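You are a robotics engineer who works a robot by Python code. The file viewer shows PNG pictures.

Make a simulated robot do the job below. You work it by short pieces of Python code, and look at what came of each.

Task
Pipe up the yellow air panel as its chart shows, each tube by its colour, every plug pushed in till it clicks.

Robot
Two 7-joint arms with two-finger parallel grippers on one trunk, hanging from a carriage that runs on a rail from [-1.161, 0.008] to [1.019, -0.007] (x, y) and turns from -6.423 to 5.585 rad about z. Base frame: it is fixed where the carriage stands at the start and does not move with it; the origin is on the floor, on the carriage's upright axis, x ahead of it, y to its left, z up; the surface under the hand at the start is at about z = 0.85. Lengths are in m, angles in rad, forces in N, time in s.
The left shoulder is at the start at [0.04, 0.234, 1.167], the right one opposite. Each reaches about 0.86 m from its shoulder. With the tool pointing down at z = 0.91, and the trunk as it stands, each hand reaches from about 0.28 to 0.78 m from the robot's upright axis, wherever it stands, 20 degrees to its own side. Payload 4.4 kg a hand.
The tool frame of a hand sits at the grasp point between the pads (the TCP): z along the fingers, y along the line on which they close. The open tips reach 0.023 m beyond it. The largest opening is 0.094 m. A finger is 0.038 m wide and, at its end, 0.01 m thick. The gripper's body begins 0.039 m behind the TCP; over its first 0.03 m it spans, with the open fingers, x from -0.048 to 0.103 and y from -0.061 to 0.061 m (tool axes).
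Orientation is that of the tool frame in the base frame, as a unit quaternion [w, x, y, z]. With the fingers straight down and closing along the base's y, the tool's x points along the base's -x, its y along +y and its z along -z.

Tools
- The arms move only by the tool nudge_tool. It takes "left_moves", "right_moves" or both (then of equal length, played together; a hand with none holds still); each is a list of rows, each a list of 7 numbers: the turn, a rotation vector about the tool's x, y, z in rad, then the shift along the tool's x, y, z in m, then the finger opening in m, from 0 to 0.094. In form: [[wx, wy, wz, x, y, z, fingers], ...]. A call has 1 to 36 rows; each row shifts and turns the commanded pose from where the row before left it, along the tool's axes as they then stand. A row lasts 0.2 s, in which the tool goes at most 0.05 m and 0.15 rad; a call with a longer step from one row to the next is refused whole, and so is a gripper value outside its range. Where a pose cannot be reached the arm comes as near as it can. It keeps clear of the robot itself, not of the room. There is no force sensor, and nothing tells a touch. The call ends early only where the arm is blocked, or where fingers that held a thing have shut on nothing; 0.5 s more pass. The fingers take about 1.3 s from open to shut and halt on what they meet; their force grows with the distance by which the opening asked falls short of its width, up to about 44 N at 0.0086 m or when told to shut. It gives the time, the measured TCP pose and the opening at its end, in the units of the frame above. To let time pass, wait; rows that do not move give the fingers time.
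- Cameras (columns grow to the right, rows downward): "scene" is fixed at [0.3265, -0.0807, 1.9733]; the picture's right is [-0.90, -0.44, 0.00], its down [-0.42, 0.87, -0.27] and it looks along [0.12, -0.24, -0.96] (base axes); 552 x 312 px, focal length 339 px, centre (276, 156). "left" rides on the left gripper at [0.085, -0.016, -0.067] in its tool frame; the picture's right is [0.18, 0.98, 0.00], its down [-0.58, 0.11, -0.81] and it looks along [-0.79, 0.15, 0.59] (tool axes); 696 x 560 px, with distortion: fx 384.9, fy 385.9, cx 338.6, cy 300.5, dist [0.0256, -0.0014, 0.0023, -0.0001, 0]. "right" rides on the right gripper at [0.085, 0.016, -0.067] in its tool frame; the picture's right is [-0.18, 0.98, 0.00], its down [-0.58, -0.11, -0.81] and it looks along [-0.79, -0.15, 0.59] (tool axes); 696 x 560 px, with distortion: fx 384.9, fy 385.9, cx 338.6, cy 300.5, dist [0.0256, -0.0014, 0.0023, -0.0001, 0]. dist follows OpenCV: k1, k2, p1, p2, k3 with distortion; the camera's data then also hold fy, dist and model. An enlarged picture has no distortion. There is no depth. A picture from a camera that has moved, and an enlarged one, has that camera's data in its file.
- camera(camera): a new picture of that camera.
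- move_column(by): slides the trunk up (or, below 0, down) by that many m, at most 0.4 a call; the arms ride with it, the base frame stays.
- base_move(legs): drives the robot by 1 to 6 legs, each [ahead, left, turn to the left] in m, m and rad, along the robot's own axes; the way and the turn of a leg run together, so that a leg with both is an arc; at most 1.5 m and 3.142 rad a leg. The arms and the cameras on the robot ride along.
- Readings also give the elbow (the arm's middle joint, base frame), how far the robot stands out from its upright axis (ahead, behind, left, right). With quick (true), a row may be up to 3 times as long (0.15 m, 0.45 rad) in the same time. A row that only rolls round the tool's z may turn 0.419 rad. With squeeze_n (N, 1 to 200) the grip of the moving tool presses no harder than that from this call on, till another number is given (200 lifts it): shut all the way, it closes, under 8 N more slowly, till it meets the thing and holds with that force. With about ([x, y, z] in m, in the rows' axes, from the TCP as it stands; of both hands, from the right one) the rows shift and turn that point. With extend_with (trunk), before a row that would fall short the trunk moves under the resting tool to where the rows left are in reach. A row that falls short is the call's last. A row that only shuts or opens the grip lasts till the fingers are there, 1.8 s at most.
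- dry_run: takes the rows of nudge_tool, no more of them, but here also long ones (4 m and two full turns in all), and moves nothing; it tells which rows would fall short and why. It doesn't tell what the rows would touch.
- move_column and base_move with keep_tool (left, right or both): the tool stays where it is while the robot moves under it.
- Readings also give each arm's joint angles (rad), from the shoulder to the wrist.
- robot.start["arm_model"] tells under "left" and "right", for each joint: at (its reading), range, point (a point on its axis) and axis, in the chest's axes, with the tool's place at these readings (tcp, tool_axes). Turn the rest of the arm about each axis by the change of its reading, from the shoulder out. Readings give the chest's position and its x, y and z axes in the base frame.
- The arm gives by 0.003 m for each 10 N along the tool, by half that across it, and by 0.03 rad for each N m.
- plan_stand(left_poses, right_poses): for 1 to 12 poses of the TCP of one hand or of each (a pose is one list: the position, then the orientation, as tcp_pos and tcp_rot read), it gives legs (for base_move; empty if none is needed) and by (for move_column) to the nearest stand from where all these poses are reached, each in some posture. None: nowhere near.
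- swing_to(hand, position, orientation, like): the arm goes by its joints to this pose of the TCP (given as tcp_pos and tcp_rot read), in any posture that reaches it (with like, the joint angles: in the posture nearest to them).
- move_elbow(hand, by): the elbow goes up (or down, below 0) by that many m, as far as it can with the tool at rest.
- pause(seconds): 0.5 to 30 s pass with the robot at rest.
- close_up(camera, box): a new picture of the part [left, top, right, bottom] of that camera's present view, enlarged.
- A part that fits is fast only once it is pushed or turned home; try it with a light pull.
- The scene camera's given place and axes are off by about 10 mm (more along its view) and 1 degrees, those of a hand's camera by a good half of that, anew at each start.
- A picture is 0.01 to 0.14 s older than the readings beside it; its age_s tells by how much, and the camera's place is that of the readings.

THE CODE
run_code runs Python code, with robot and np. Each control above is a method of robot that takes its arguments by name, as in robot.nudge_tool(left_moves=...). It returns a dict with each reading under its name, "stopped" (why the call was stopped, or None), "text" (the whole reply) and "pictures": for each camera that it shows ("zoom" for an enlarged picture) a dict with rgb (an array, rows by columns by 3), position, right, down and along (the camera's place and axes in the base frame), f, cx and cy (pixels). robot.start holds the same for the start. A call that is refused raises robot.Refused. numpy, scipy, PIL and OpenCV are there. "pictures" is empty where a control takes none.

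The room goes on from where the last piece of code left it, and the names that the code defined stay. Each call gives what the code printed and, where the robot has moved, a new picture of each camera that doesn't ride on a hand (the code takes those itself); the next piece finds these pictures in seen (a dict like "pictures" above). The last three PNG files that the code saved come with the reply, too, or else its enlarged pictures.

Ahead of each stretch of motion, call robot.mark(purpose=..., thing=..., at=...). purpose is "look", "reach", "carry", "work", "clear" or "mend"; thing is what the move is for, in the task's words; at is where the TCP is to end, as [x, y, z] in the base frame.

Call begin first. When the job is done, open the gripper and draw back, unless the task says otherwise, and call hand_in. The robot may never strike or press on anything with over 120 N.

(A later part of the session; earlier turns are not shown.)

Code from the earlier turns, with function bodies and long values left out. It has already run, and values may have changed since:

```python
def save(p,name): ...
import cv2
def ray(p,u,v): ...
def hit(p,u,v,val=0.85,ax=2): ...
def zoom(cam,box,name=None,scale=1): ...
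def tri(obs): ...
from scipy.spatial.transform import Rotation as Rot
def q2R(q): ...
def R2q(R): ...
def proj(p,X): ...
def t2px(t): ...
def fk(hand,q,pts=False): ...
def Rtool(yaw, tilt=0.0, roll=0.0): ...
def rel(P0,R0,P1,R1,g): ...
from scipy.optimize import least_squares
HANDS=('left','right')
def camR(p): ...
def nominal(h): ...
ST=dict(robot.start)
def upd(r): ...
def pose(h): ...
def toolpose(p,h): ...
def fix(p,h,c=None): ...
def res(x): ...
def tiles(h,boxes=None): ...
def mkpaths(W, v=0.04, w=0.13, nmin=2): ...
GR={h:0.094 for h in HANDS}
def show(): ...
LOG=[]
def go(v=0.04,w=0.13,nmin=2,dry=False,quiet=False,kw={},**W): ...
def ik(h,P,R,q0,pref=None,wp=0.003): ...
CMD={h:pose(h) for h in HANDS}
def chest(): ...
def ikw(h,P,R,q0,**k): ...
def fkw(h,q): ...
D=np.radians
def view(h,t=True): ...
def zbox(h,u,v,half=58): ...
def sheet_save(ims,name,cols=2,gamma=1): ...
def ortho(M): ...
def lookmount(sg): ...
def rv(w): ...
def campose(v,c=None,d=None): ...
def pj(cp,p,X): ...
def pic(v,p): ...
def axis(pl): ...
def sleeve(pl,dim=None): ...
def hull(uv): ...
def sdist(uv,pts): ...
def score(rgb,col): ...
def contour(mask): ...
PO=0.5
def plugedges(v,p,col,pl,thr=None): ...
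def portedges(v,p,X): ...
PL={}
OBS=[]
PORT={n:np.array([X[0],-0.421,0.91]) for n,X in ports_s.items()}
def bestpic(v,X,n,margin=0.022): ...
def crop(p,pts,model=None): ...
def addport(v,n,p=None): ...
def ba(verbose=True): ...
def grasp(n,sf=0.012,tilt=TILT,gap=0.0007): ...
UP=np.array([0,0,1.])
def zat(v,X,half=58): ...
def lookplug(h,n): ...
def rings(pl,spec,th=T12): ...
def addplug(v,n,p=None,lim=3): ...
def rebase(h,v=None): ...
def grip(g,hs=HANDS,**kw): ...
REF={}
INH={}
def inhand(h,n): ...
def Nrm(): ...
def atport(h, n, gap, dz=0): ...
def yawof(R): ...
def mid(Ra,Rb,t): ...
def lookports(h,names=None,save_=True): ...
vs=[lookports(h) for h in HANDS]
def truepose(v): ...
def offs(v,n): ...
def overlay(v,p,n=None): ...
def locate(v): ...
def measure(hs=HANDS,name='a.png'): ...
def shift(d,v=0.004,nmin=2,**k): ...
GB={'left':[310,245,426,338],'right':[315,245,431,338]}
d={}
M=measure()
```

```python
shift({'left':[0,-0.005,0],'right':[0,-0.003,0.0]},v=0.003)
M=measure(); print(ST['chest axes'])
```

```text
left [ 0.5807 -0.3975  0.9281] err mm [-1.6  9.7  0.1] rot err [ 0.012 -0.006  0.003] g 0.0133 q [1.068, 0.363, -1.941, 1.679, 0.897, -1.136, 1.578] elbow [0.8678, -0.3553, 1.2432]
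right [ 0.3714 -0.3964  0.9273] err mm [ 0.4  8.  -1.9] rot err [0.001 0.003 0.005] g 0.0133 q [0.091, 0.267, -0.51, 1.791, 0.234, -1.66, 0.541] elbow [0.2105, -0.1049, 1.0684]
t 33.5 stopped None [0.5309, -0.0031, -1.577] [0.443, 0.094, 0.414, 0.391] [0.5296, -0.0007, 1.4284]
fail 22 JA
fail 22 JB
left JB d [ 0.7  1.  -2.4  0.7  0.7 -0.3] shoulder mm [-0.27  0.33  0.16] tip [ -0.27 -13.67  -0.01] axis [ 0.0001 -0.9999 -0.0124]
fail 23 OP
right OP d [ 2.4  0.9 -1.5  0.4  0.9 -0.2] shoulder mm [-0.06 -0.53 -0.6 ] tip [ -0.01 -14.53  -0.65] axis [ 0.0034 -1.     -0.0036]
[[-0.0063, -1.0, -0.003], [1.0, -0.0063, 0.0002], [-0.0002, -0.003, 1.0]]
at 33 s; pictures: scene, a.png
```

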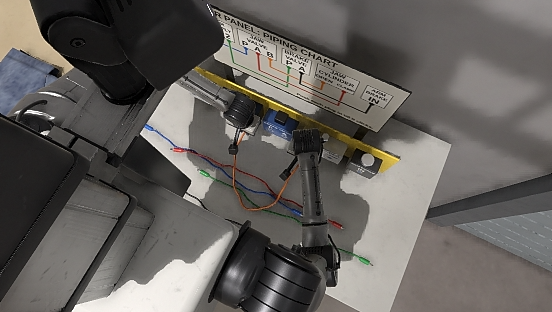

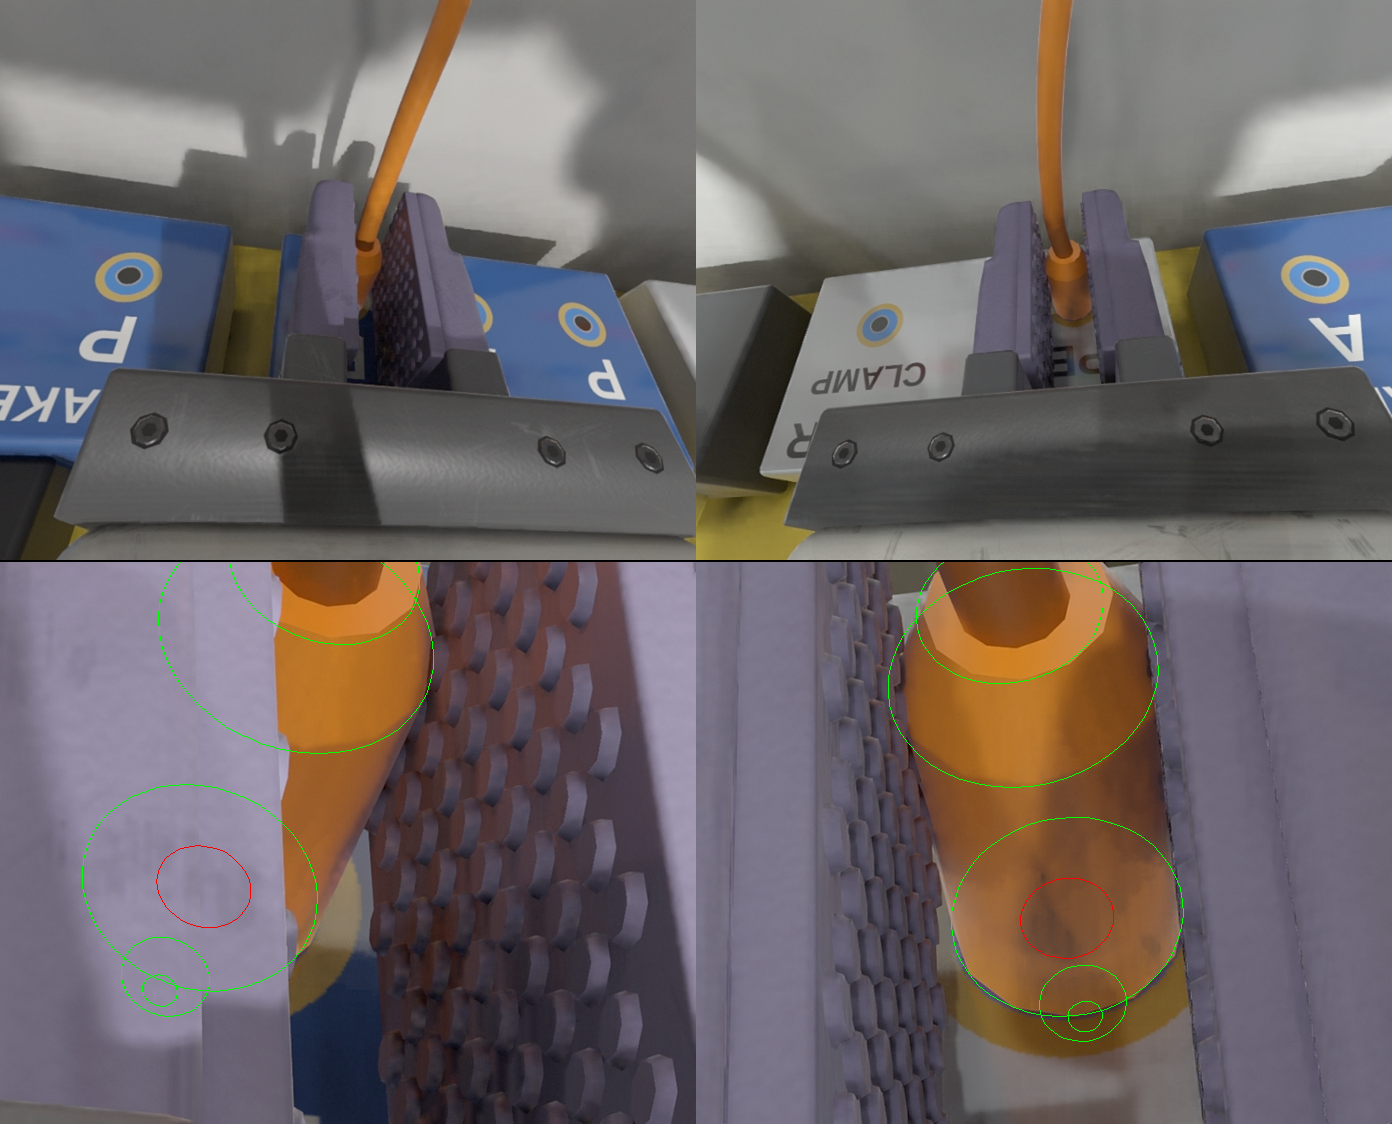

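```python
shift({'left':[0,-0.002,0],'right':[0,-0.002,0.0]},v=0.003)
M=measure(name='b.png'); print(ST['chest axes'])
if M['left'][1][1]>0.0 and M['right'][1][1]>-0.0009:
    shift({'left':[0,0.016,0],'right':[0,0.0135,0.0]},v=0.005)
    M=measure(); print(ST['chest axes'])
```

```text
left [ 0.5807 -0.3975  0.928 ] err mm [-1.6 11.7  0. ] rot err [ 0.012 -0.006  0.003] g 0.0133 q [1.068, 0.363, -1.939, 1.677, 0.897, -1.134, 1.576] elbow [0.8678, -0.3553, 1.2432]
right [ 0.3716 -0.3966  0.9272] err mm [ 0.6  9.8 -2. ] rot err [0.001 0.005 0.002] g 0.0133 q [0.096, 0.265, -0.511, 1.787, 0.23, -1.662, 0.543] elbow [0.2114, -0.1016, 1.068]
t 34.0 stopped None [0.5309, -0.0031, -1.577] [0.442, 0.094, 0.414, 0.391] [0.5297, -0.0007, 1.4295]
fail 24 JA
fail 24 JB
left JB d [ 0.9  1.  -3.2  0.8  0.2 -0.2] shoulder mm [-0.24 -0.09  0.16] tip [ -0.25 -14.09  -0.01] axis [-0.0008 -0.9999 -0.0125]
fail 25 OP
right OP d [ 2.2 -0.6 -0.1  0.2  0.6 -0.2] shoulder mm [-0.08 -1.   -0.68] tip [ -0.06 -15.    -0.72] axis [ 0.0019 -1.     -0.0034]
[[-0.0064, -1.0, -0.004], [1.0, -0.0064, 0.0001], [-0.0001, -0.004, 1.0]]
at 34 s; pictures: scene, b.png
```

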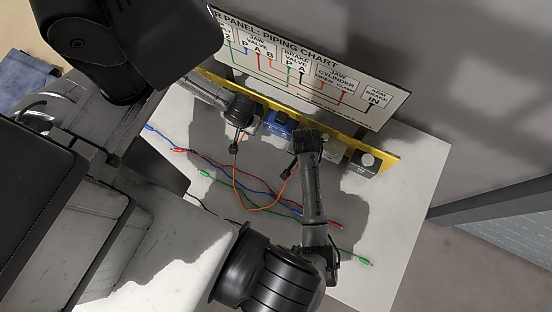

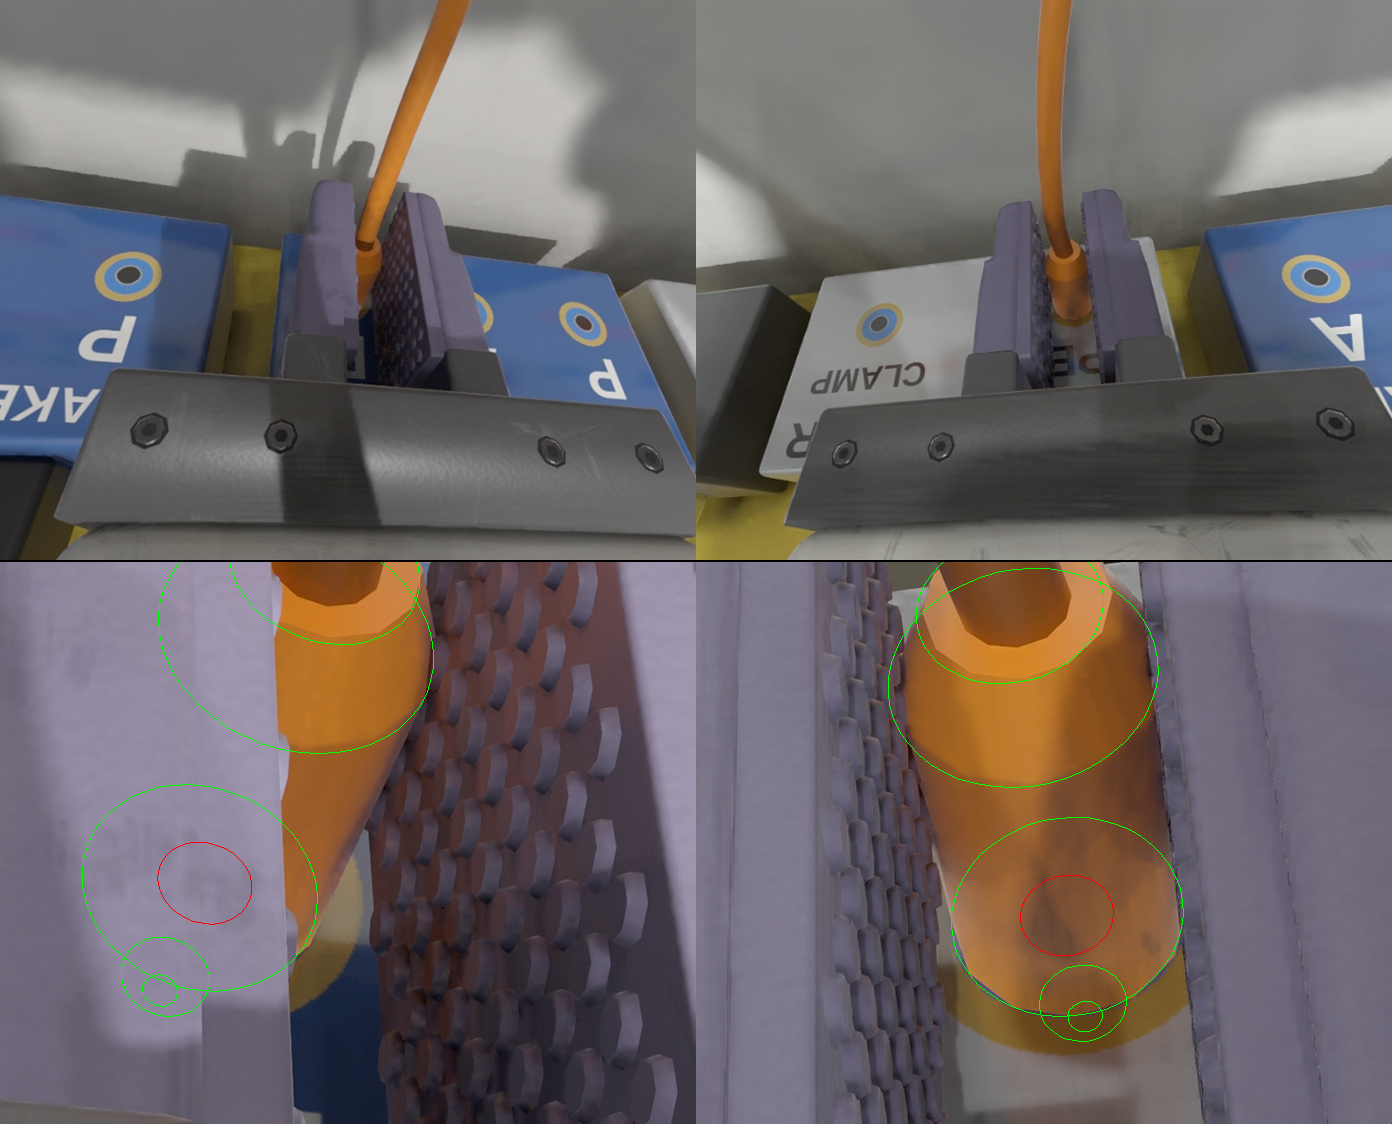

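```python
shift({'left':[0,0.016,0],'right':[0,0.0135,0.0]},v=0.005)
M=measure(); print(ST['chest axes'])
```

```text
left [ 0.5808 -0.3973  0.9276] err mm [-1.6 -4.1 -0.4] rot err [-0.001 -0.002 -0.   ] g 0.0133 q [1.056, 0.368, -1.941, 1.695, 0.869, -1.14, 1.597] elbow [0.8696, -0.3509, 1.2432]
right [ 0.3714 -0.3964  0.9269] err mm [ 0.3 -3.5 -2.3] rot err [-0.007  0.003  0.005] g 0.0133 q [0.075, 0.271, -0.511, 1.805, 0.225, -1.651, 0.546] elbow [0.2087, -0.0963, 1.0688]
t 35.2 stopped None [0.5309, -0.0032, -1.577] [0.443, 0.094, 0.416, 0.393] [0.529, -0.0042, 1.4272]
fail 26 JA
fail 26 JB
left JB d [ 0.7  0.8 -1.2  0.8  0.3 -0.3] shoulder mm [-0.19 -0.06  0.1 ] tip [ -0.21 -14.06   0.1 ] axis [-0.0017 -1.      0.0004]
fail 27 OP
right OP d [ 2.3  0.5 -1.3  0.3  0.6 -0.2] shoulder mm [-0.15 -0.99 -0.69] tip [ -0.1  -14.99  -0.62] axis [ 0.0037 -1.      0.0049]
[[-0.0062, -1.0, 0.0014], [1.0, -0.0062, 0.0002], [-0.0002, 0.0014, 1.0]]
at 35 s; pictures: scene, a.png
```

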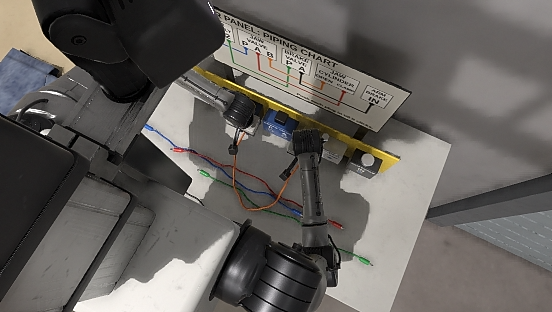

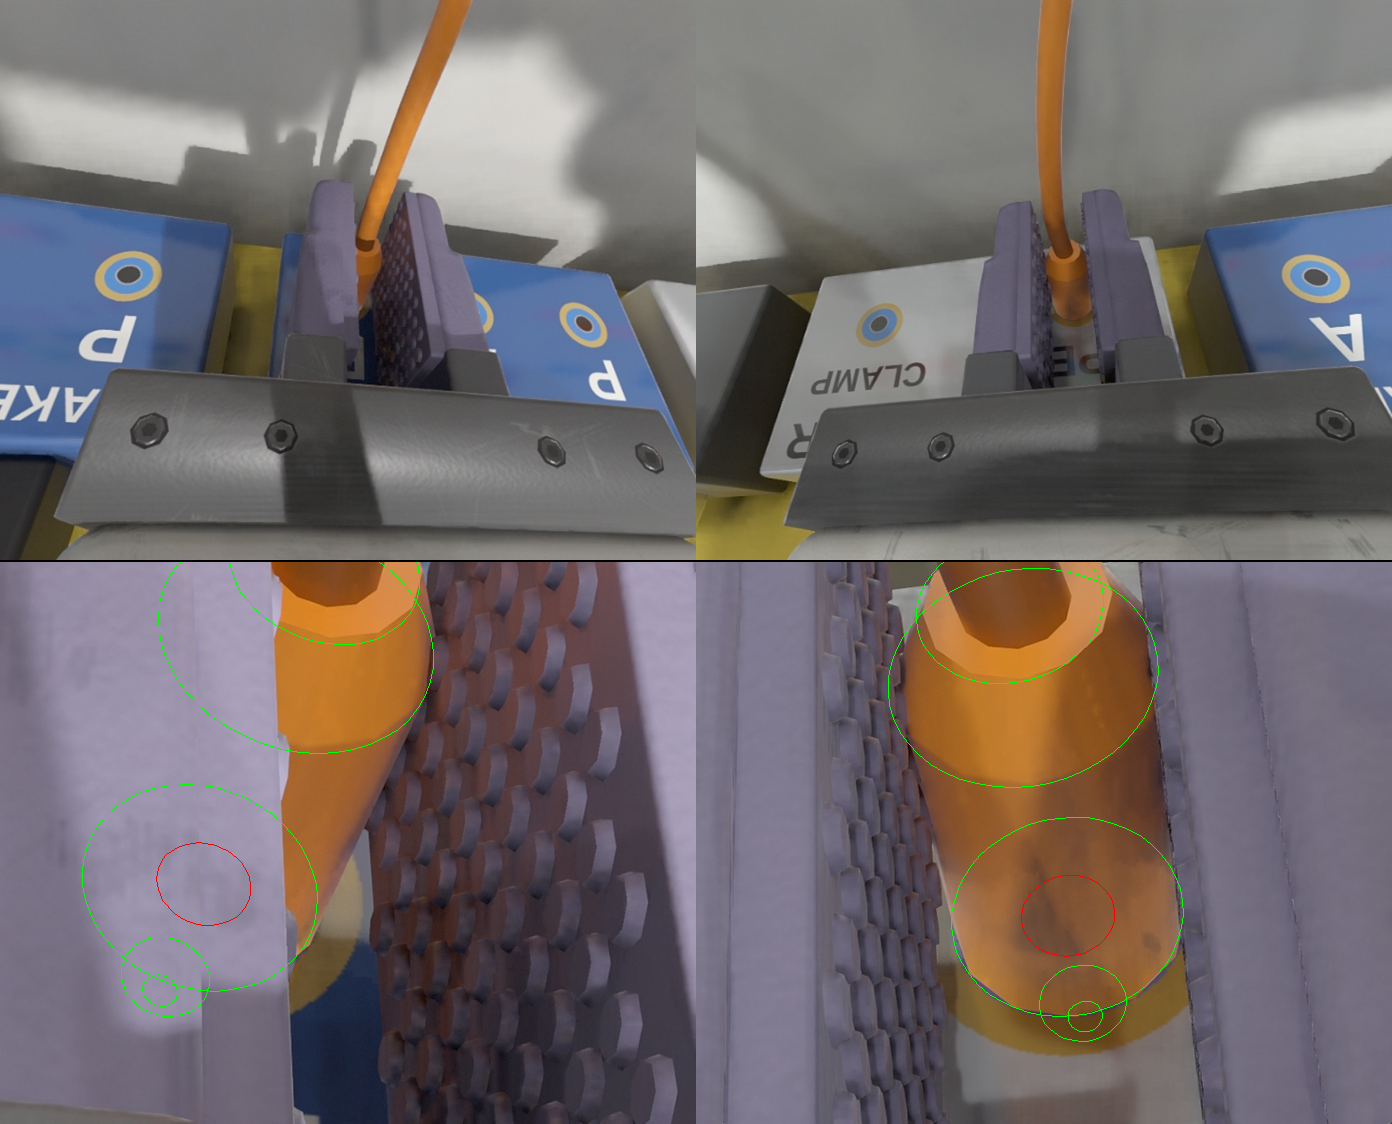

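```python
def release(back=0.0035,g=0.034,hs=HANDS):
    N=Nrm(); rows={}
    for h in hs:
        P,R=CMD[h]; rows[h+'_moves']=[rel(P,R,P-N*back,R,g),[0,0,0,0,0,0,g]]; CMD[h]=(P-N*back,R); GR[h]=g
    upd(robot.nudge_tool(**rows)); show()
robot.mark(purpose='clear',thing='orange tube plugs',at=list(map(float,CMD['left'][0]+0.03*UP)))
release()
print({h:(CMD[h][0]-pose(h)[0]) for h in HANDS})
CMD['left']=(CMD['left'][0]+[-0.0008,0,-0.0006],CMD['left'][1]); CMD['right']=(CMD['right'][0]+[0.0006,0.0008,-0.002],CMD['right'][1])
TILT=D(6)
def grasp(n,sf=0.014,tilt=TILT,gap=0.001):
    pl=PL[n]; a=np.array([np.cos(pl[3]),np.sin(pl[3]),0])
    P=pl[:3]-a*(sf+0.0183*np.cos(tilt)+0.023*np.sin(tilt)); P[2]=0.85+gap+0.0183*abs(np.sin(tilt))+0.023*np.cos(tilt)
    return P,Rtool(pl[3],tilt)
def grasp2(n,s,tilt=TILT,roll=0.0):
    # s: shoulder in the tool frame; tool follows the plug's pitch
    pl=PL[n]; R=Rot.from_euler('ZY',[pl[3],-pl[4]]).as_matrix()@Rtool(0,tilt,roll); return pl[:3]-R@np.array(s),R
G={'left':grasp2('rdL',[-0.0325,0,0.0213],roll=D(-11)),'right':grasp('rdR',sf=0.013)}
print(G)
def toplugs(G,hov=0.022,g=0.034,**k):
    W={}
    for h in G:
        P0,Ra=CMD[h]; P1,Rb=G[h]; P1=P1+hov*UP; dxy=(P1-P0)*[1,1,0]
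        W[h]=[(P0+Nrm()*0.015+0.028*UP,Ra,g),(P0+dxy*0.55+0.04*UP,mid(Ra,Rb,0.6),g),(P1,Rb,g)]
    return go(**W,**k)
robot.mark(purpose='reach',thing='red tube plugs',at=list(map(float,G['left'][0])))
r=toplugs(G)
def lookplugs(ns):
    global vs
    vs=[];ims=[]
    for h,n in ns.items():
        v=view(h,False); v['z']={n:zat(v,PL[n][:3]-0.016*axis(PL[n]),80)}; vs.append(v)
        p=v['z'][n]; im=(255*(p['rgb']/255)**0.7).astype(np.uint8).copy(); cv2.polylines(im,[np.round(hull(pj(campose(v),p,sleeve(PL[n])))).astype(np.int32)],True,(255,255,0),1); ims.append(im)
    sheet_save([(255*(v['p']['rgb']/255)**0.7).astype(np.uint8) for v in vs]+ims,'a.png')
if r:
    lookplugs({'left':'rdL','right':'rdR'})
    zoom('scene',[170,80,400,260],'b.png',2)
```

```text
left [ 0.5807 -0.3961  0.9277] err mm [-1.7  0.6 -0.3] rot err [-0.001 -0.002 -0.   ] g 0.0342 q [1.056, 0.367, -1.939, 1.693, 0.871, -1.141, 1.595] elbow [0.8694, -0.3517, 1.2413]
right [ 0.3704 -0.3943  0.9271] err mm [-0.7  2.1 -2.1] rot err [-0.01   0.006  0.005] g 0.034 q [0.077, 0.271, -0.511, 1.803, 0.225, -1.651, 0.545] elbow [0.2087, -0.0963, 1.0688]
t 36.2 stopped None [0.5309, -0.0031, -1.577] [0.442, 0.094, 0.415, 0.393] [0.5297, -0.0034, 1.4284]
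{'left': array([ 0.0017, -0.0006,  0.0003]), 'right': array([ 0.0007, -0.0021,  0.0021])}
{'left': (array([ 0.748 , -0.2433,  0.8779]), array([[-0.9405, -0.3286,  0.0863],
       [-0.339 ,  0.9251, -0.1711],
       [-0.0236, -0.1902, -0.9815]])), 'right': (array([ 0.2025, -0.2491,  0.8758]), array([[ 0.9846, -0.1412, -0.1035],
       [-0.1404, -0.99  ,  0.0148],
       [-0.1045,  0.    , -0.9945]]))}
left [ 0.7479 -0.2444  0.9006] err mm [-0.1 -1.1  0.7] rot err [-0.     0.002 -0.003] g 0.0342 q [-0.04, 0.771, -0.969, 2.091, 0.182, -1.403, 3.007] elbow [1.0073, -0.0524, 1.1402]
right [ 0.2011 -0.2487  0.8966] err mm [-1.4  0.4 -1.2] rot err [-0.003 -0.     0.001] g 0.034 q [-0.387, 0.031, 0.199, 2.007, -0.003, -1.625, 1.531] elbow [0.2789, 0.0704, 1.0706]
t 40.3 stopped None [0.5309, -0.0031, -1.577] [0.299, 0.138, 0.556, 0.371] [0.5297, -0.0034, 1.4281]
at 40 s; pictures: scene, a.png, b.png
```

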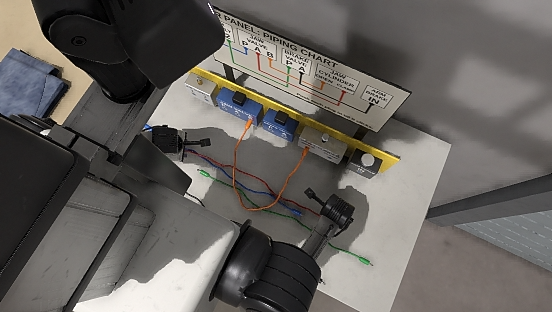

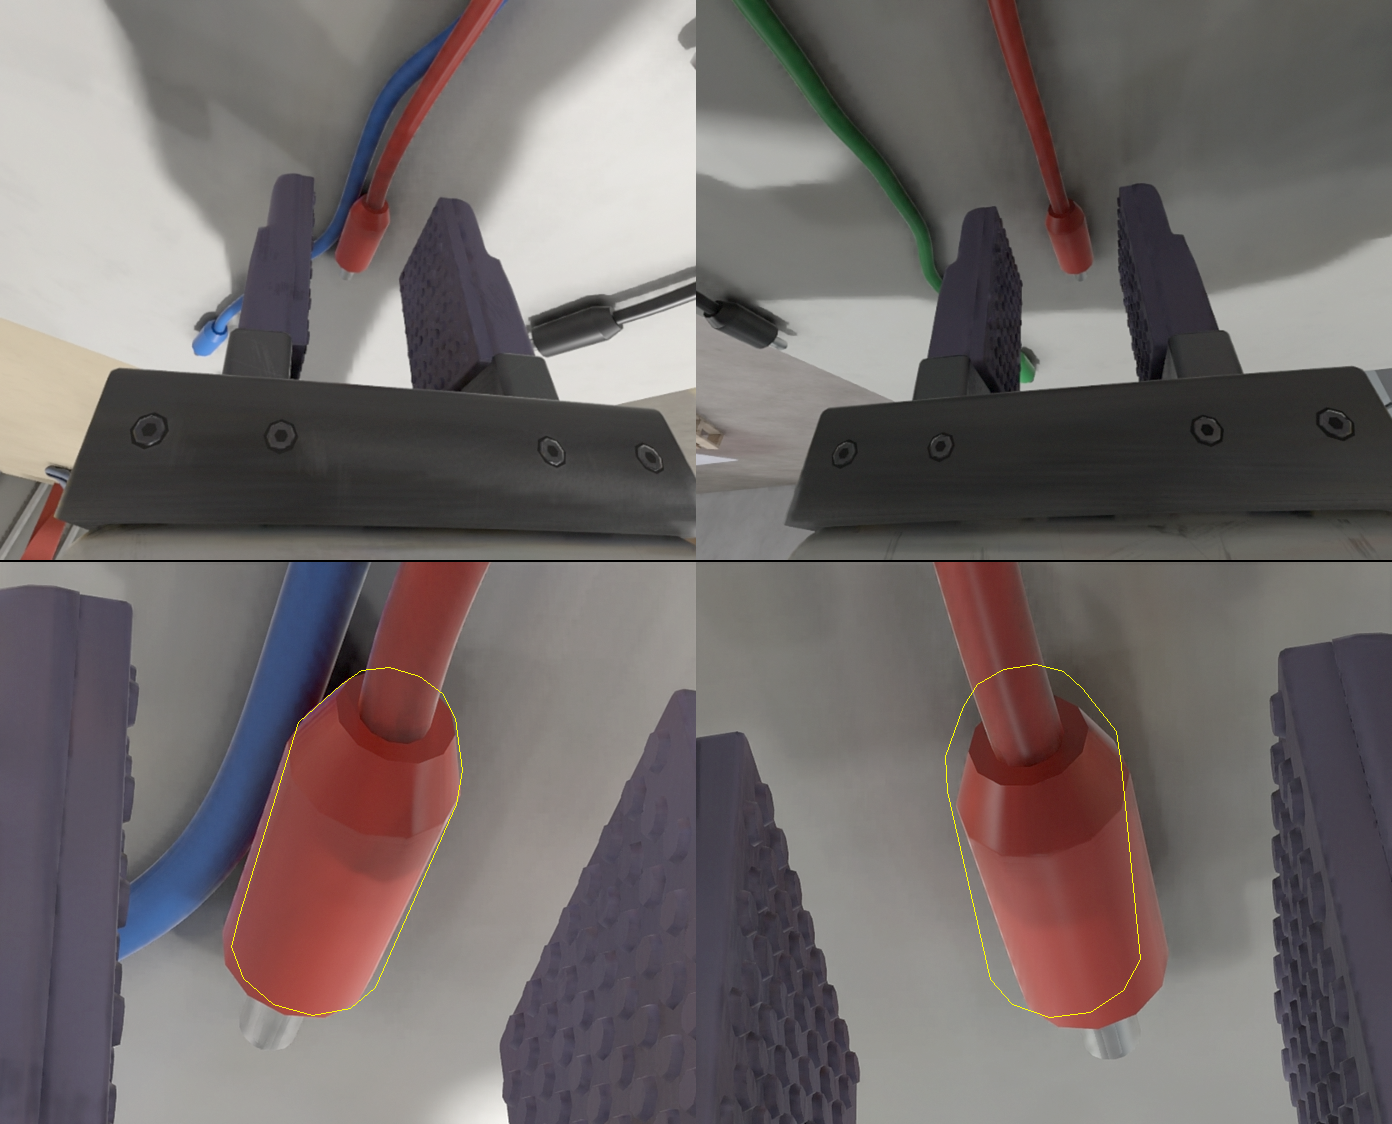

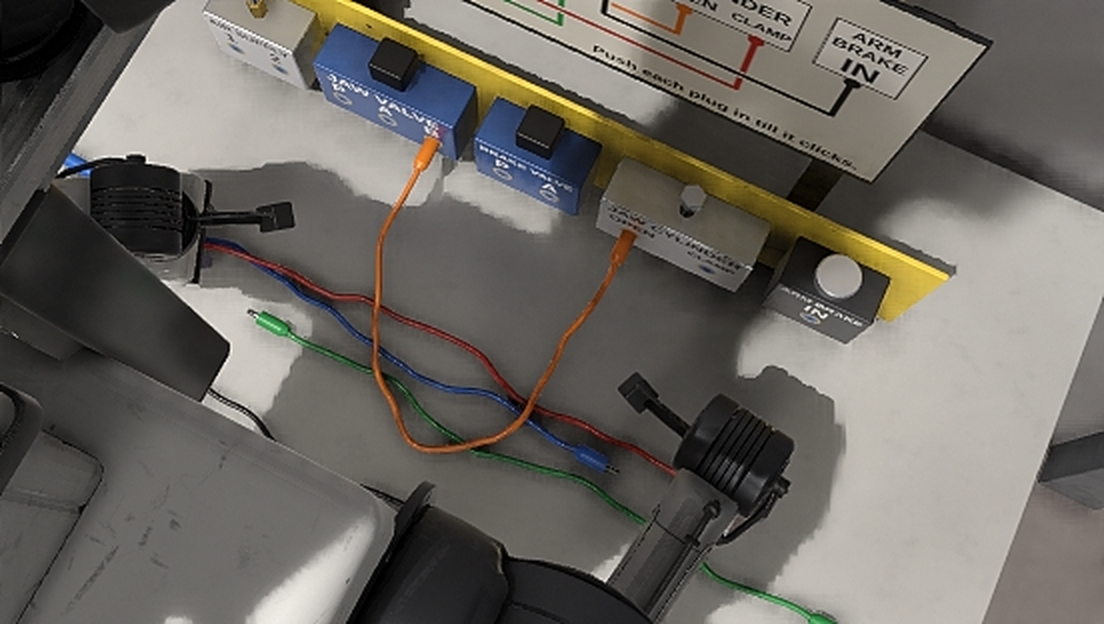

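```python
from scipy.ndimage import map_coordinates
def outline(uv,n=90):
    H=hull(uv); E=np.roll(H,-1,0)-H; L=np.linalg.norm(E,axis=1); N=np.c_[E[:,1],-E[:,0]]/L[:,None]
    if N[0]@(H[0]-H.mean(0))<0: N=-N
    c=np.r_[0,np.cumsum(L)]; t=np.linspace(0,c[-1],n,endpoint=False); i=np.searchsorted(c,t,side='right')-1
    return H[i]+E[i]*((t-c[i])/L[i])[:,None],N[i]
def edgesearch(F,P,N,rng):
    t=np.arange(-rng-2,rng+2.01,0.5); xy=P[:,None]+N[:,None]*t[None,:,None]-PO
    val=np.stack([map_coordinates(F[...,c],[xy[...,1],xy[...,0]],order=1,mode='nearest') for c in range(3)],-1)
    g=np.linalg.norm(val[:,6:]-val[:,:-6],axis=-1); tt=t[3:-3]; j=(g*np.exp(-0.5*(tt/rng)**2)).argmax(1)
    return P+N*tt[j][:,None],g[np.arange(len(j)),j]
def fitplug(v,p,pl,zc=0.8573,sz=0.0004,sp=0.01,p0=0,rngs=(30,18,10,6,4,3),dim=np.array([0.0075,0.026,0.032,0.005])):
    F=cv2.GaussianBlur(cv2.cvtColor((255*(p['rgb']/255)**0.7).astype(np.uint8),cv2.COLOR_RGB2LAB).astype(np.float32),(0,0),0.8)*[0.7,1.5,1.5]; cp=campose(v); pl=pl.copy()
    for rng in rngs:
        P,N=outline(pj(cp,p,sleeve(pl,dim))); tube=pj(cp,p,rings(pl,[(-0.032,0.004),(-0.05,0.006)]))
        k=(sdist(tube,P)>0)&(P[:,0]>3)&(P[:,1]>3)&(P[:,0]<F.shape[1]-3)&(P[:,1]<F.shape[0]-3); q,g=edgesearch(F,P[k],N[k],rng); q=q[g>4]
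        s=least_squares(lambda x:np.r_[np.tanh(sdist(pj(cp,p,sleeve(x,dim)),q)/(rng*0.6))*(rng*0.6)*0.2,(x[2]-zc)/sz,(x[4]-p0)/sp],pl,x_scale=[1e-3]*3+[.03]*2); pl=s.x
    im=(255*(p['rgb']/255)**0.7).astype(np.uint8).copy(); cv2.polylines(im,[np.round(hull(pj(cp,p,sleeve(pl,dim)))).astype(np.int32)],True,(255,255,0),1)
    for spec in[(-0.032,0.005),(0.012,0.003)]: cv2.polylines(im,[np.round(pj(cp,p,rings(pl,[spec]))).astype(np.int32)],True,(0,255,0),1)
    for x in q: cv2.circle(im,tuple(int(a) for a in x),1,(255,255,255),-1)
    return pl,q,np.median(np.abs(sdist(pj(cp,p,sleeve(pl,dim)),q))),im
ims=[]
for v,n in zip(vs,('rdL','rdR')):
    a=fitplug(v,v['z'][n],PL[n],sz=0.01,sp=0.3); print('free',a[0],a[2])
    a=fitplug(v,v['z'][n],PL[n],sz=0.0006 if n=='rdL' else 0.0004,sp=0.05 if n=='rdL' else 0.01,p0=PL[n][4]); print(n,PL[n],a[0],a[2]); ims.append(a[3]); v['fit']=a[0]
sheet_save(ims,'a.png')
pz=pic(vs[0],vs[0]['z']['rdL']); pl=vs[0]['fit']
for u,w in[(327,0),(297,110),(262,210),(215,290),(165,340),(128,362)]:
    X=hit(pz,u,w,0.853); e1=np.array([-np.sin(pl[3]),np.cos(pl[3]),0]); print('blue s,lat',-(X-pl[:3])@axis(pl),(X-pl[:3])@e1)
```

```text
free [ 0.7805 -0.2369  0.8585  0.2993 -0.0713] 0.10282787392952741
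rdL [ 0.7805 -0.2359  0.8577  0.326  -0.0792] [ 0.7814 -0.2365  0.8577  0.2975 -0.0637] 0.6733571960292295
free [ 0.1645 -0.2463  0.8567  3.079   0.003 ] 0.4609354100024774
rdR [ 0.1692 -0.2444  0.858   2.9999  0.002 ] [ 0.1651 -0.2464  0.8572  3.0779  0.0011] 0.45287635238194923
blue s,lat 0.03851005215567772 -0.00869974073152173
blue s,lat 0.027512845763326965 -0.008222666164946695
blue s,lat 0.01587122751962916 -0.008385562176421509
blue s,lat 0.004640695971344729 -0.010243874341452614
blue s,lat -0.003944438962969735 -0.013467412867123678
blue s,lat -0.00860740615664716 -0.01642684084699385
at 40 s; pictures: a.png
```

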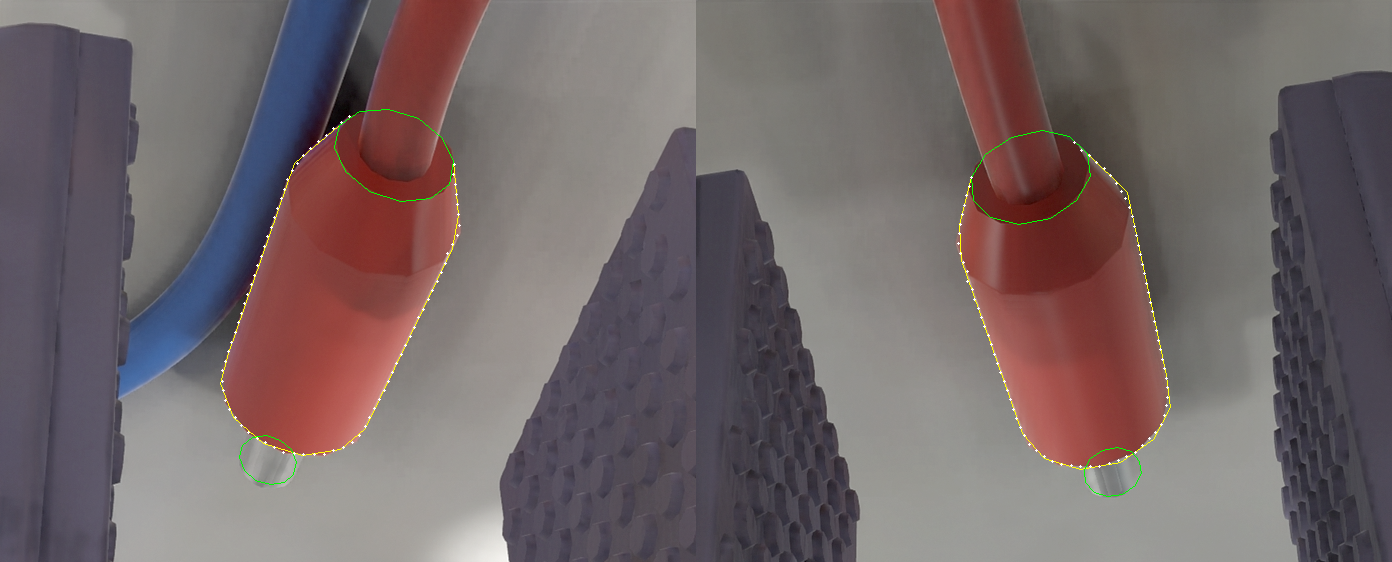

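```python
for v,n in zip(vs,('rdL','rdR')):
    PL[n]=fitplug(v,v['z'][n],PL[n],sz=0.003,sp=0.3 if n=='rdL' else 0.02)[0]; rebase(v['h']); print(PL[n])
SH={'left':np.array([-0.0328,0,0.0213]),'right':np.array([-0.0312,0,0.0207])}
G={'left':grasp2('rdL',SH['left'],D(6),D(-12)),'right':grasp2('rdR',SH['right'],D(5))}
r=go(v=0.008,left=[(*G['left'],0.024)],right=[(*G['right'],0.034)])
if r:
    for h,n in zip(HANDS,('rdL','rdR')):
        P,R=pose(h); print(h,R.T@(PL[n][:3]-P)); P,R,_=fkw(h,ST[h+'_joint angles']); P0=vs[HANDS.index(h)]; print('  fk',R.T@(PL[n][:3]-(P-P0['fk'][0]+P0['P'])))
    hv=vs
    lookplugs({'left':'rdL','right':'rdR'})
```

```text
[ 0.7806 -0.2368  0.8584  0.2988 -0.0696]
[ 0.1646 -0.2463  0.8568  3.0781  0.0004]
left [ 0.7465 -0.2422  0.8773] err mm [-1.   1.  -0.9] rot err [ 0.007 -0.001  0.006] g 0.0244 q [-0.157, 0.679, -0.834, 2.023, 0.101, -1.375, 2.873] elbow [0.978, -0.0196, 1.122]
right [ 0.1981 -0.2497  0.8764] err mm [ 0.6 -1.3  1.7] rot err [-0.001  0.004  0.001] g 0.034 q [-0.389, 0.059, 0.185, 1.939, 0.031, -1.553, 1.477] elbow [0.2674, 0.0687, 1.0728]
t 41.8 stopped None [0.5309, -0.0031, -1.577] [0.297, 0.138, 0.532, 0.374] [0.5297, -0.0035, 1.4281]
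left [-0.0333 -0.0017  0.0208]
  fk [-0.0332 -0.0011  0.0222]
right [-0.0317 -0.0013  0.0226]
  fk [-0.0315 -0.0008  0.0217]
at 42 s; pictures: scene, a.png
```

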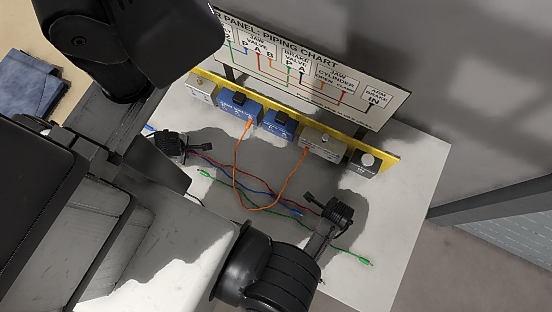

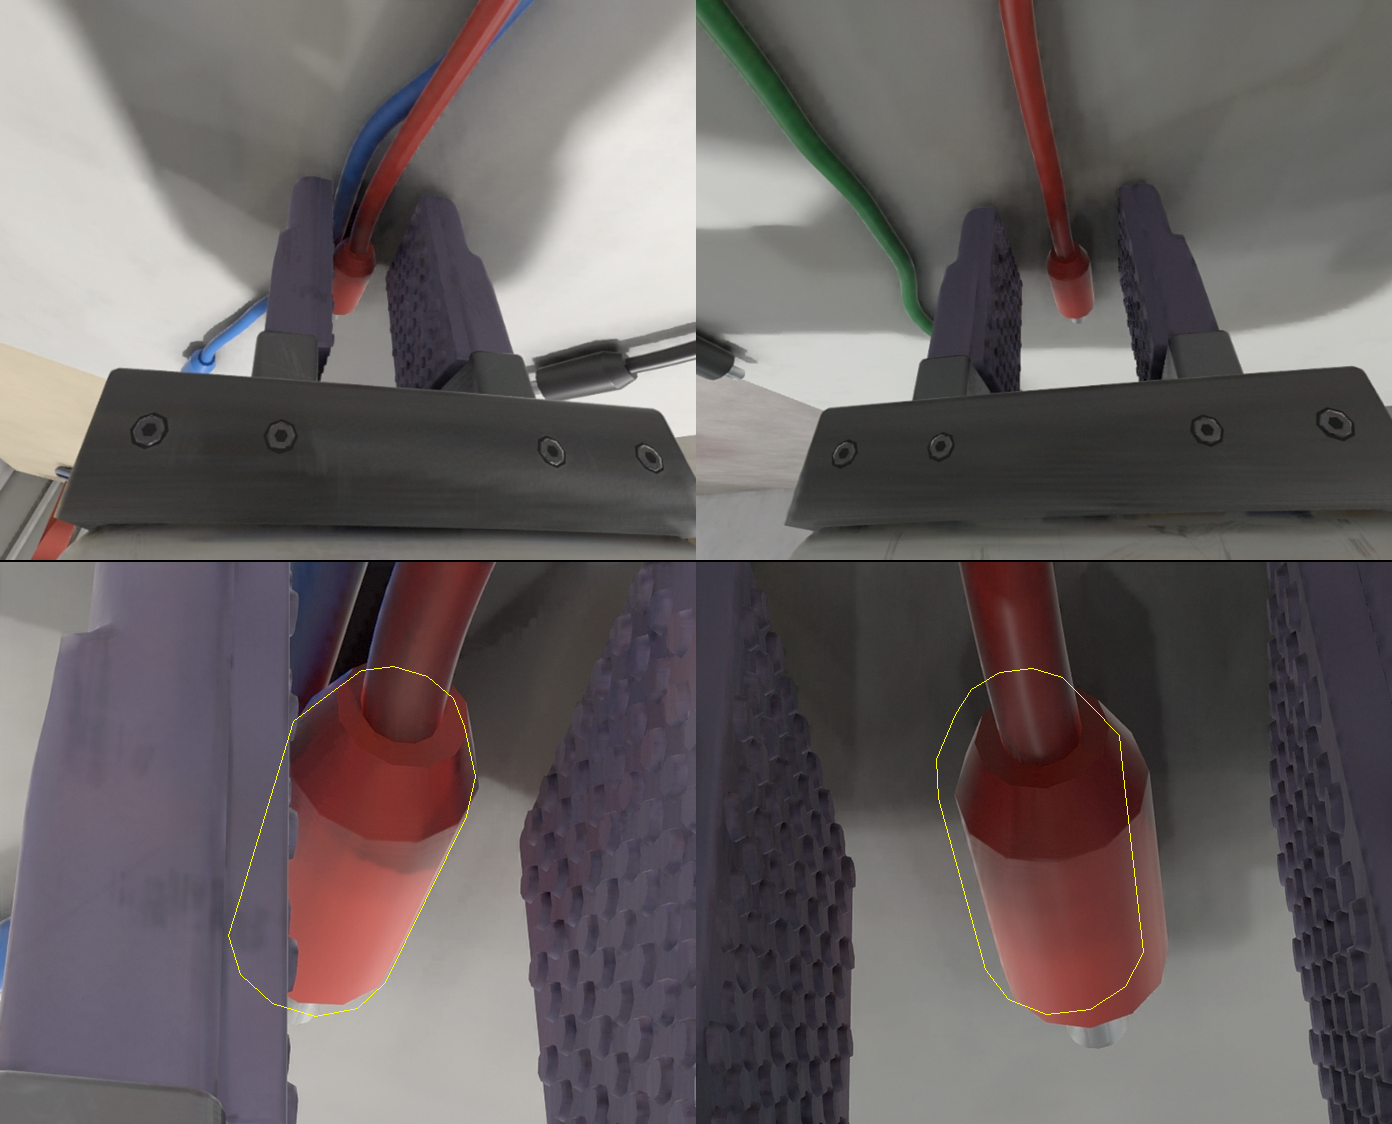

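```python
def fingermask(v,p,g):
    c=campose(dict(h=v['h'],P=np.zeros(3),R=np.eye(3)))
    return [pj(c,p,np.array([[x,sg*(g/2+y),z] for x in(-0.0185,0.0185) for y in(-0.0002,0.01) for z in(-0.028,0.023)])) for sg in(-1,1)]
def fitplug(v,p,pl,zc=0.8573,sz=0.0004,sp=0.01,p0=0,rngs=(30,18,10,6,4,3),dim=np.array([0.0075,0.026,0.032,0.005]),prior=None):
    F=cv2.GaussianBlur(cv2.cvtColor((255*(p['rgb']/255)**0.7).astype(np.uint8),cv2.COLOR_RGB2LAB).astype(np.float32),(0,0),0.8)*[0.7,1.5,1.5]; cp=campose(v); pl=pl.copy()
    fm=fingermask(v,p,v['g'])[:1] if v['h']=='left' else []
    for rng in rngs:
        P,N=outline(pj(cp,p,sleeve(pl,dim)),120); tube=pj(cp,p,rings(pl,[(-0.032,0.004),(-0.05,0.006)]))
        k=(sdist(tube,P)>0)&(P[:,0]>3)&(P[:,1]>3)&(P[:,0]<F.shape[1]-3)&(P[:,1]<F.shape[0]-3)
        for m in fm: k&=sdist(m,P)>rng*0.7
        q,g=edgesearch(F,P[k],N[k],rng); q=q[g>4]
        s=least_squares(lambda x:np.r_[np.tanh(sdist(pj(cp,p,sleeve(x,dim)),q)/(rng*0.6))*(rng*0.6)*0.2,(x[2]-zc)/sz,(x[4]-p0)/sp,prior(x) if prior else []],pl,x_scale=[1e-3]*3+[.03]*2); pl=s.x
    im=(255*(p['rgb']/255)**0.7).astype(np.uint8).copy(); cv2.polylines(im,[np.round(hull(pj(cp,p,sleeve(pl,dim)))).astype(np.int32)],True,(255,255,0),1)
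    for spec in[(-0.032,0.005),(0.012,0.003)]: cv2.polylines(im,[np.round(pj(cp,p,rings(pl,[spec]))).astype(np.int32)],True,(0,255,0),1)
    for x in q: cv2.circle(im,tuple(int(a) for a in x),1,(255,255,255),-1)
    return pl,q,np.median(np.abs(sdist(pj(cp,p,sleeve(pl,dim)),q))),im
def pregrip(ns,name='a.png'):
    ims=[];out={}
    for v in vs:
        n=ns[v['h']]; a=fitplug(v,v['z'][n],PL[n],zc=PL[n][2],sz=0.002,sp=0.01,p0=PL[n][4]); ims.append(a[3]); s=v['R'].T@(a[0][:3]-v['P']); ax=v['R'].T@axis(a[0]); print(v['h'],s,ax,a[2]); out[v['h']]=(s,ax,a[2])
    sheet_save(ims,name); return out
PG=pregrip({'left':'rdL','right':'rdR'})
def closeon(PG,name='b.png'):
    grip(0.0,hs=list(PG)); ims=[];ps=[]
    for h in PG:
        s,a=PG[h][0]*[1,0,1],PG[h][1]*[1,0,1]; INH[h]=(s,a/np.linalg.norm(a)); v=view(h,False); REF[h]=zoom(h,GB[h]); ims.append(overlay(v,REF[h])); ps.append((255*(v['p']['rgb']/255)**0.7).astype(np.uint8))
    sheet_save(ps+ims,name)
GB={'left':[310,238,426,331],'right':[315,238,431,331]}
if all(PG[h][0][2]<0.0218 for h in HANDS): closeon(PG)
```

```text
left [-0.0327 -0.0016  0.0214] [-0.9939 -0.0092  0.1095] 0.49407695727944656
right [-0.0315  0.0007  0.0209] [-0.9958  0.0035  0.0913] 0.6642291986792941
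left [ 0.7466 -0.2424  0.8773] err mm [-0.9  0.8 -0.9] rot err [ 0.005 -0.002 -0.002] g 0.0133 q [-0.154, 0.681, -0.836, 2.023, 0.103, -1.372, 2.868] elbow [0.9806, -0.0203, 1.1215]
right [ 0.1981 -0.2496  0.8764] err mm [ 0.6 -1.2  1.7] rot err [-0.001  0.004  0.001] g 0.0131 q [-0.389, 0.059, 0.185, 1.939, 0.031, -1.555, 1.477] elbow [0.2674, 0.0687, 1.0728]
t 42.7 stopped None [0.5309, -0.0031, -1.577] [0.297, 0.138, 0.533, 0.374] [0.5297, -0.0034, 1.4281]
at 43 s; pictures: scene, a.png, b.png
```

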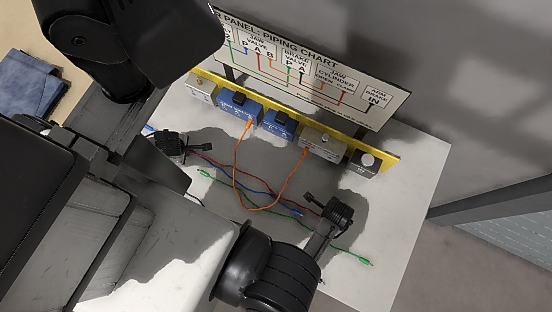

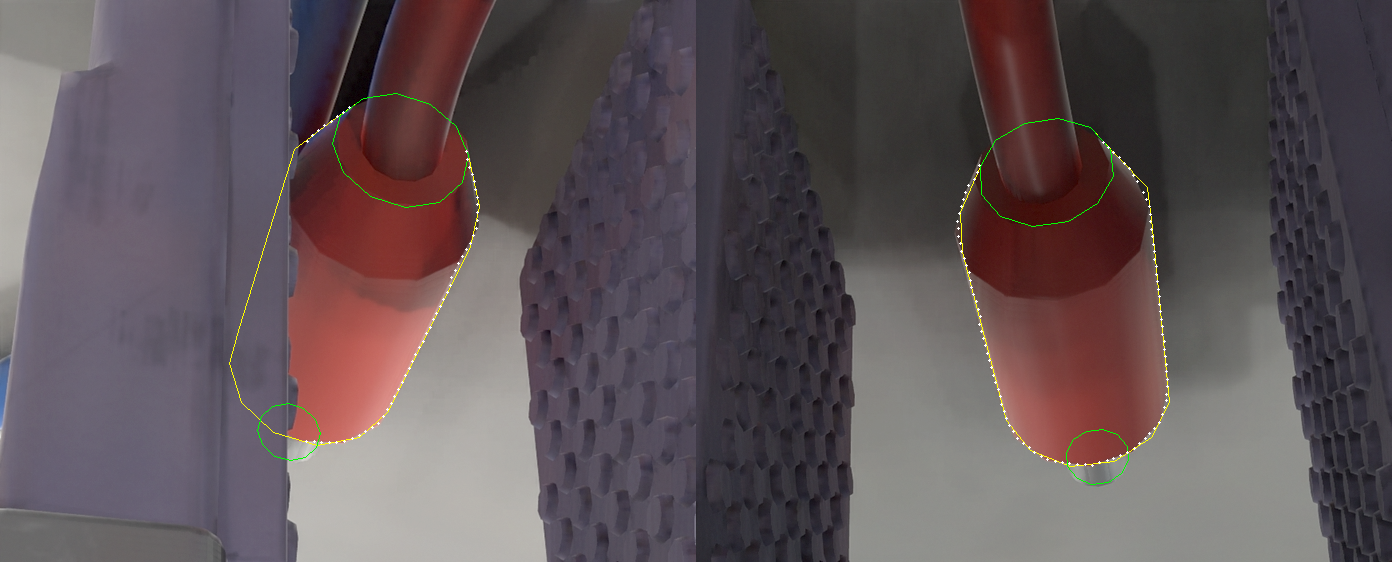

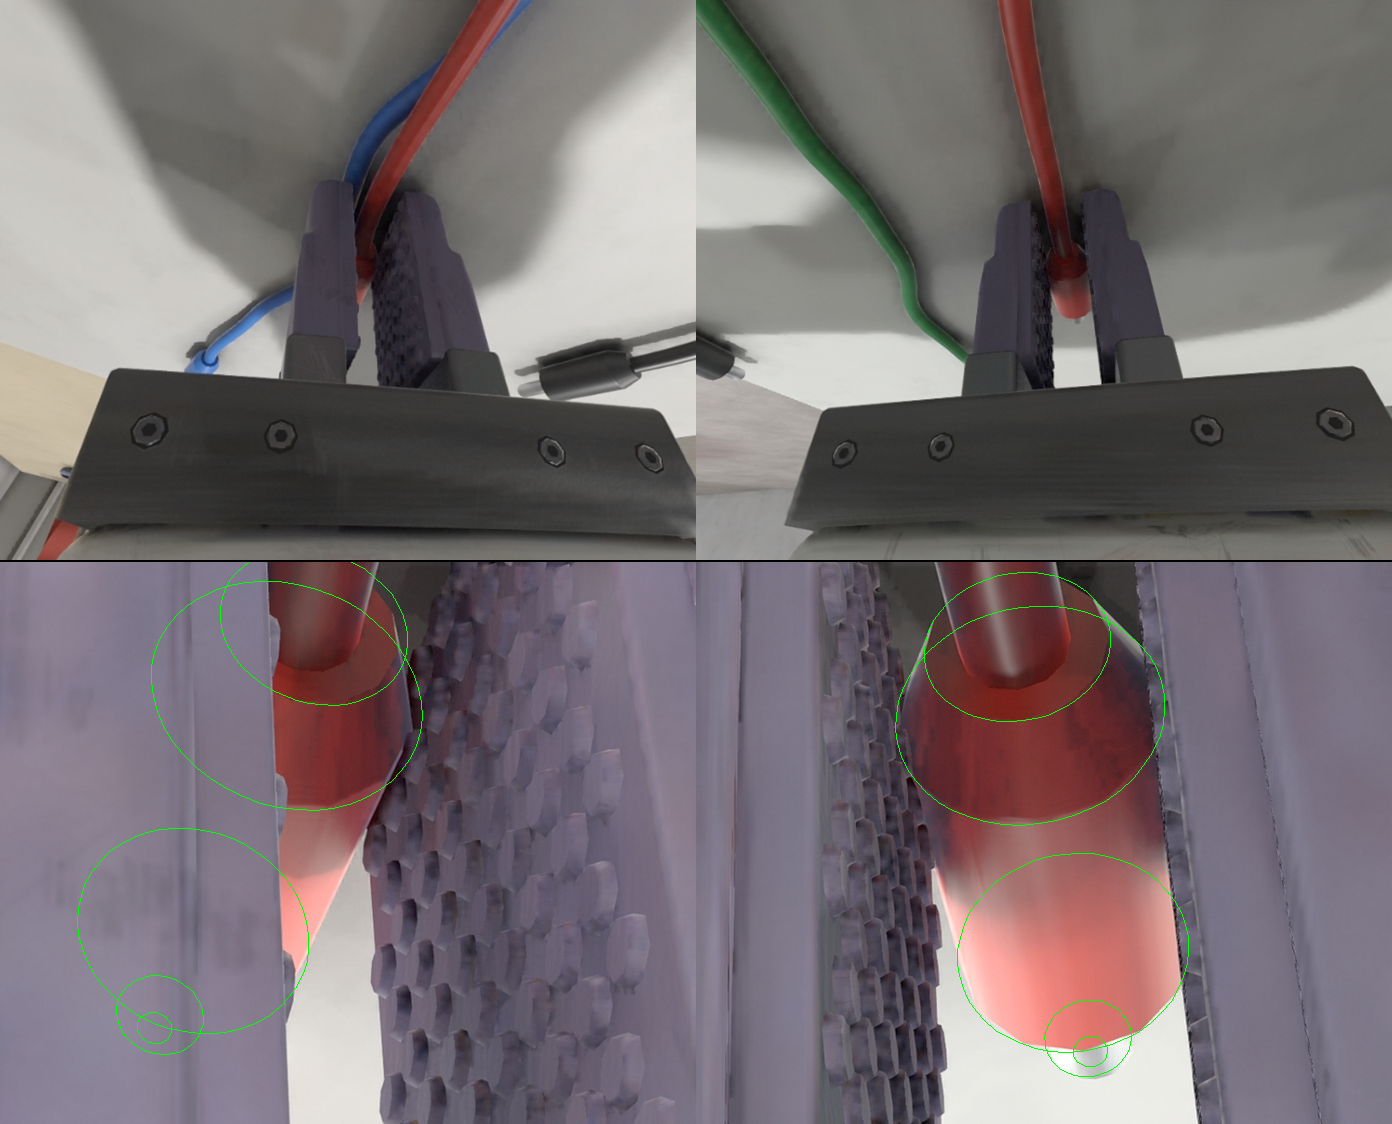

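```python
INH['right']=(INH['right'][0]+[0,-0.0003,0],INH['right'][1])
TG={'left':'JA','right':'CL'}
USED={'JB','OP'}
def lookports(h,names=None):
    v=view(h,False); v['z']={}; pv=pic(v,v['p']); fm=fingermask(v,v['p'],v['g'])
    for n in names or PORT:
        if n in USED: continue
        cp=campose(v)
        if (PORT[n]-cp[0])@cp[1][:,2]<0.03: continue
        u,w=proj(pv,PORT[n])
        if 0<u<696 and 0<w<385 and min(sdist(m,np.array([[u,w]]))[0] for m in fm)>0: v['z'][n]=zbox(h,u,w); addport(v,n)
    v['z']['g']=zoom(h,GB[h]); print(h,'ports',[o['n'] for o in OBS if o['v'] is v]); return v
CMD['right']=(CMD['right'][0]+[0,0,0.0007],CMD['right'][1]); CMD['left']=(CMD['left'][0]+[-0.0005,0.0005,-0.0008],CMD['left'][1])
W={}
for h in HANDS:
    P0,Ra=CMD[h]; P1,R1=atport(h,TG[h],0.020)
    W[h]=[(P0+(P1-P0)*[0.1,0.1,0]+0.035*UP,mid(Ra,R1,0.1),0),(P1+Nrm()*0.02+0.002*UP,mid(Ra,R1,0.97),0),(P1,R1,0)]
robot.mark(purpose='carry',thing='red tube',at=list(map(float,W['left'][-1][0])))
r=go(v=0.03,w=0.13,**W)
if r: M=measure(); zoom('scene',[170,80,400,260],'b.png',2)
```

```text
left [ 0.6314 -0.3747  0.9271] err mm [-0.6  0.1 -0.5] rot err [ 0.002 -0.003  0.001] g 0.0133 q [0.496, 0.524, -1.244, 1.827, 0.536, -1.471, 1.183] elbow [0.9249, -0.2138, 1.1336]
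right [ 0.294  -0.3731  0.929 ] err mm [2.1 1.  1.1] rot err [0.002 0.001 0.002] g 0.0131 q [-0.017, 0.414, -0.396, 1.888, 0.335, -1.614, 0.478] elbow [0.1586, -0.0635, 1.0774]
t 46.4 stopped None [0.5309, -0.0031, -1.577] [0.415, 0.094, 0.469, 0.45] [0.5294, -0.0034, 1.4277]
left ports ['S1', 'S2']
left JA d [ 0.9 -0.3  0.8  0.6  1.1  0.4] shoulder mm [ 0.08 21.22 -0.21] tip [ 0.1   7.22 -0.26] axis [ 0.0018 -1.     -0.0031]
right ports ['CL', 'IN']
right CL d [ 0.5 -1.7  0.6 -0.1 -1.  -0.2] shoulder mm [ 2.13 20.08  0.81] tip [2.17 6.08 0.77] axis [ 0.0027 -1.     -0.0028]
at 46 s; pictures: scene, a.png, b.png
```

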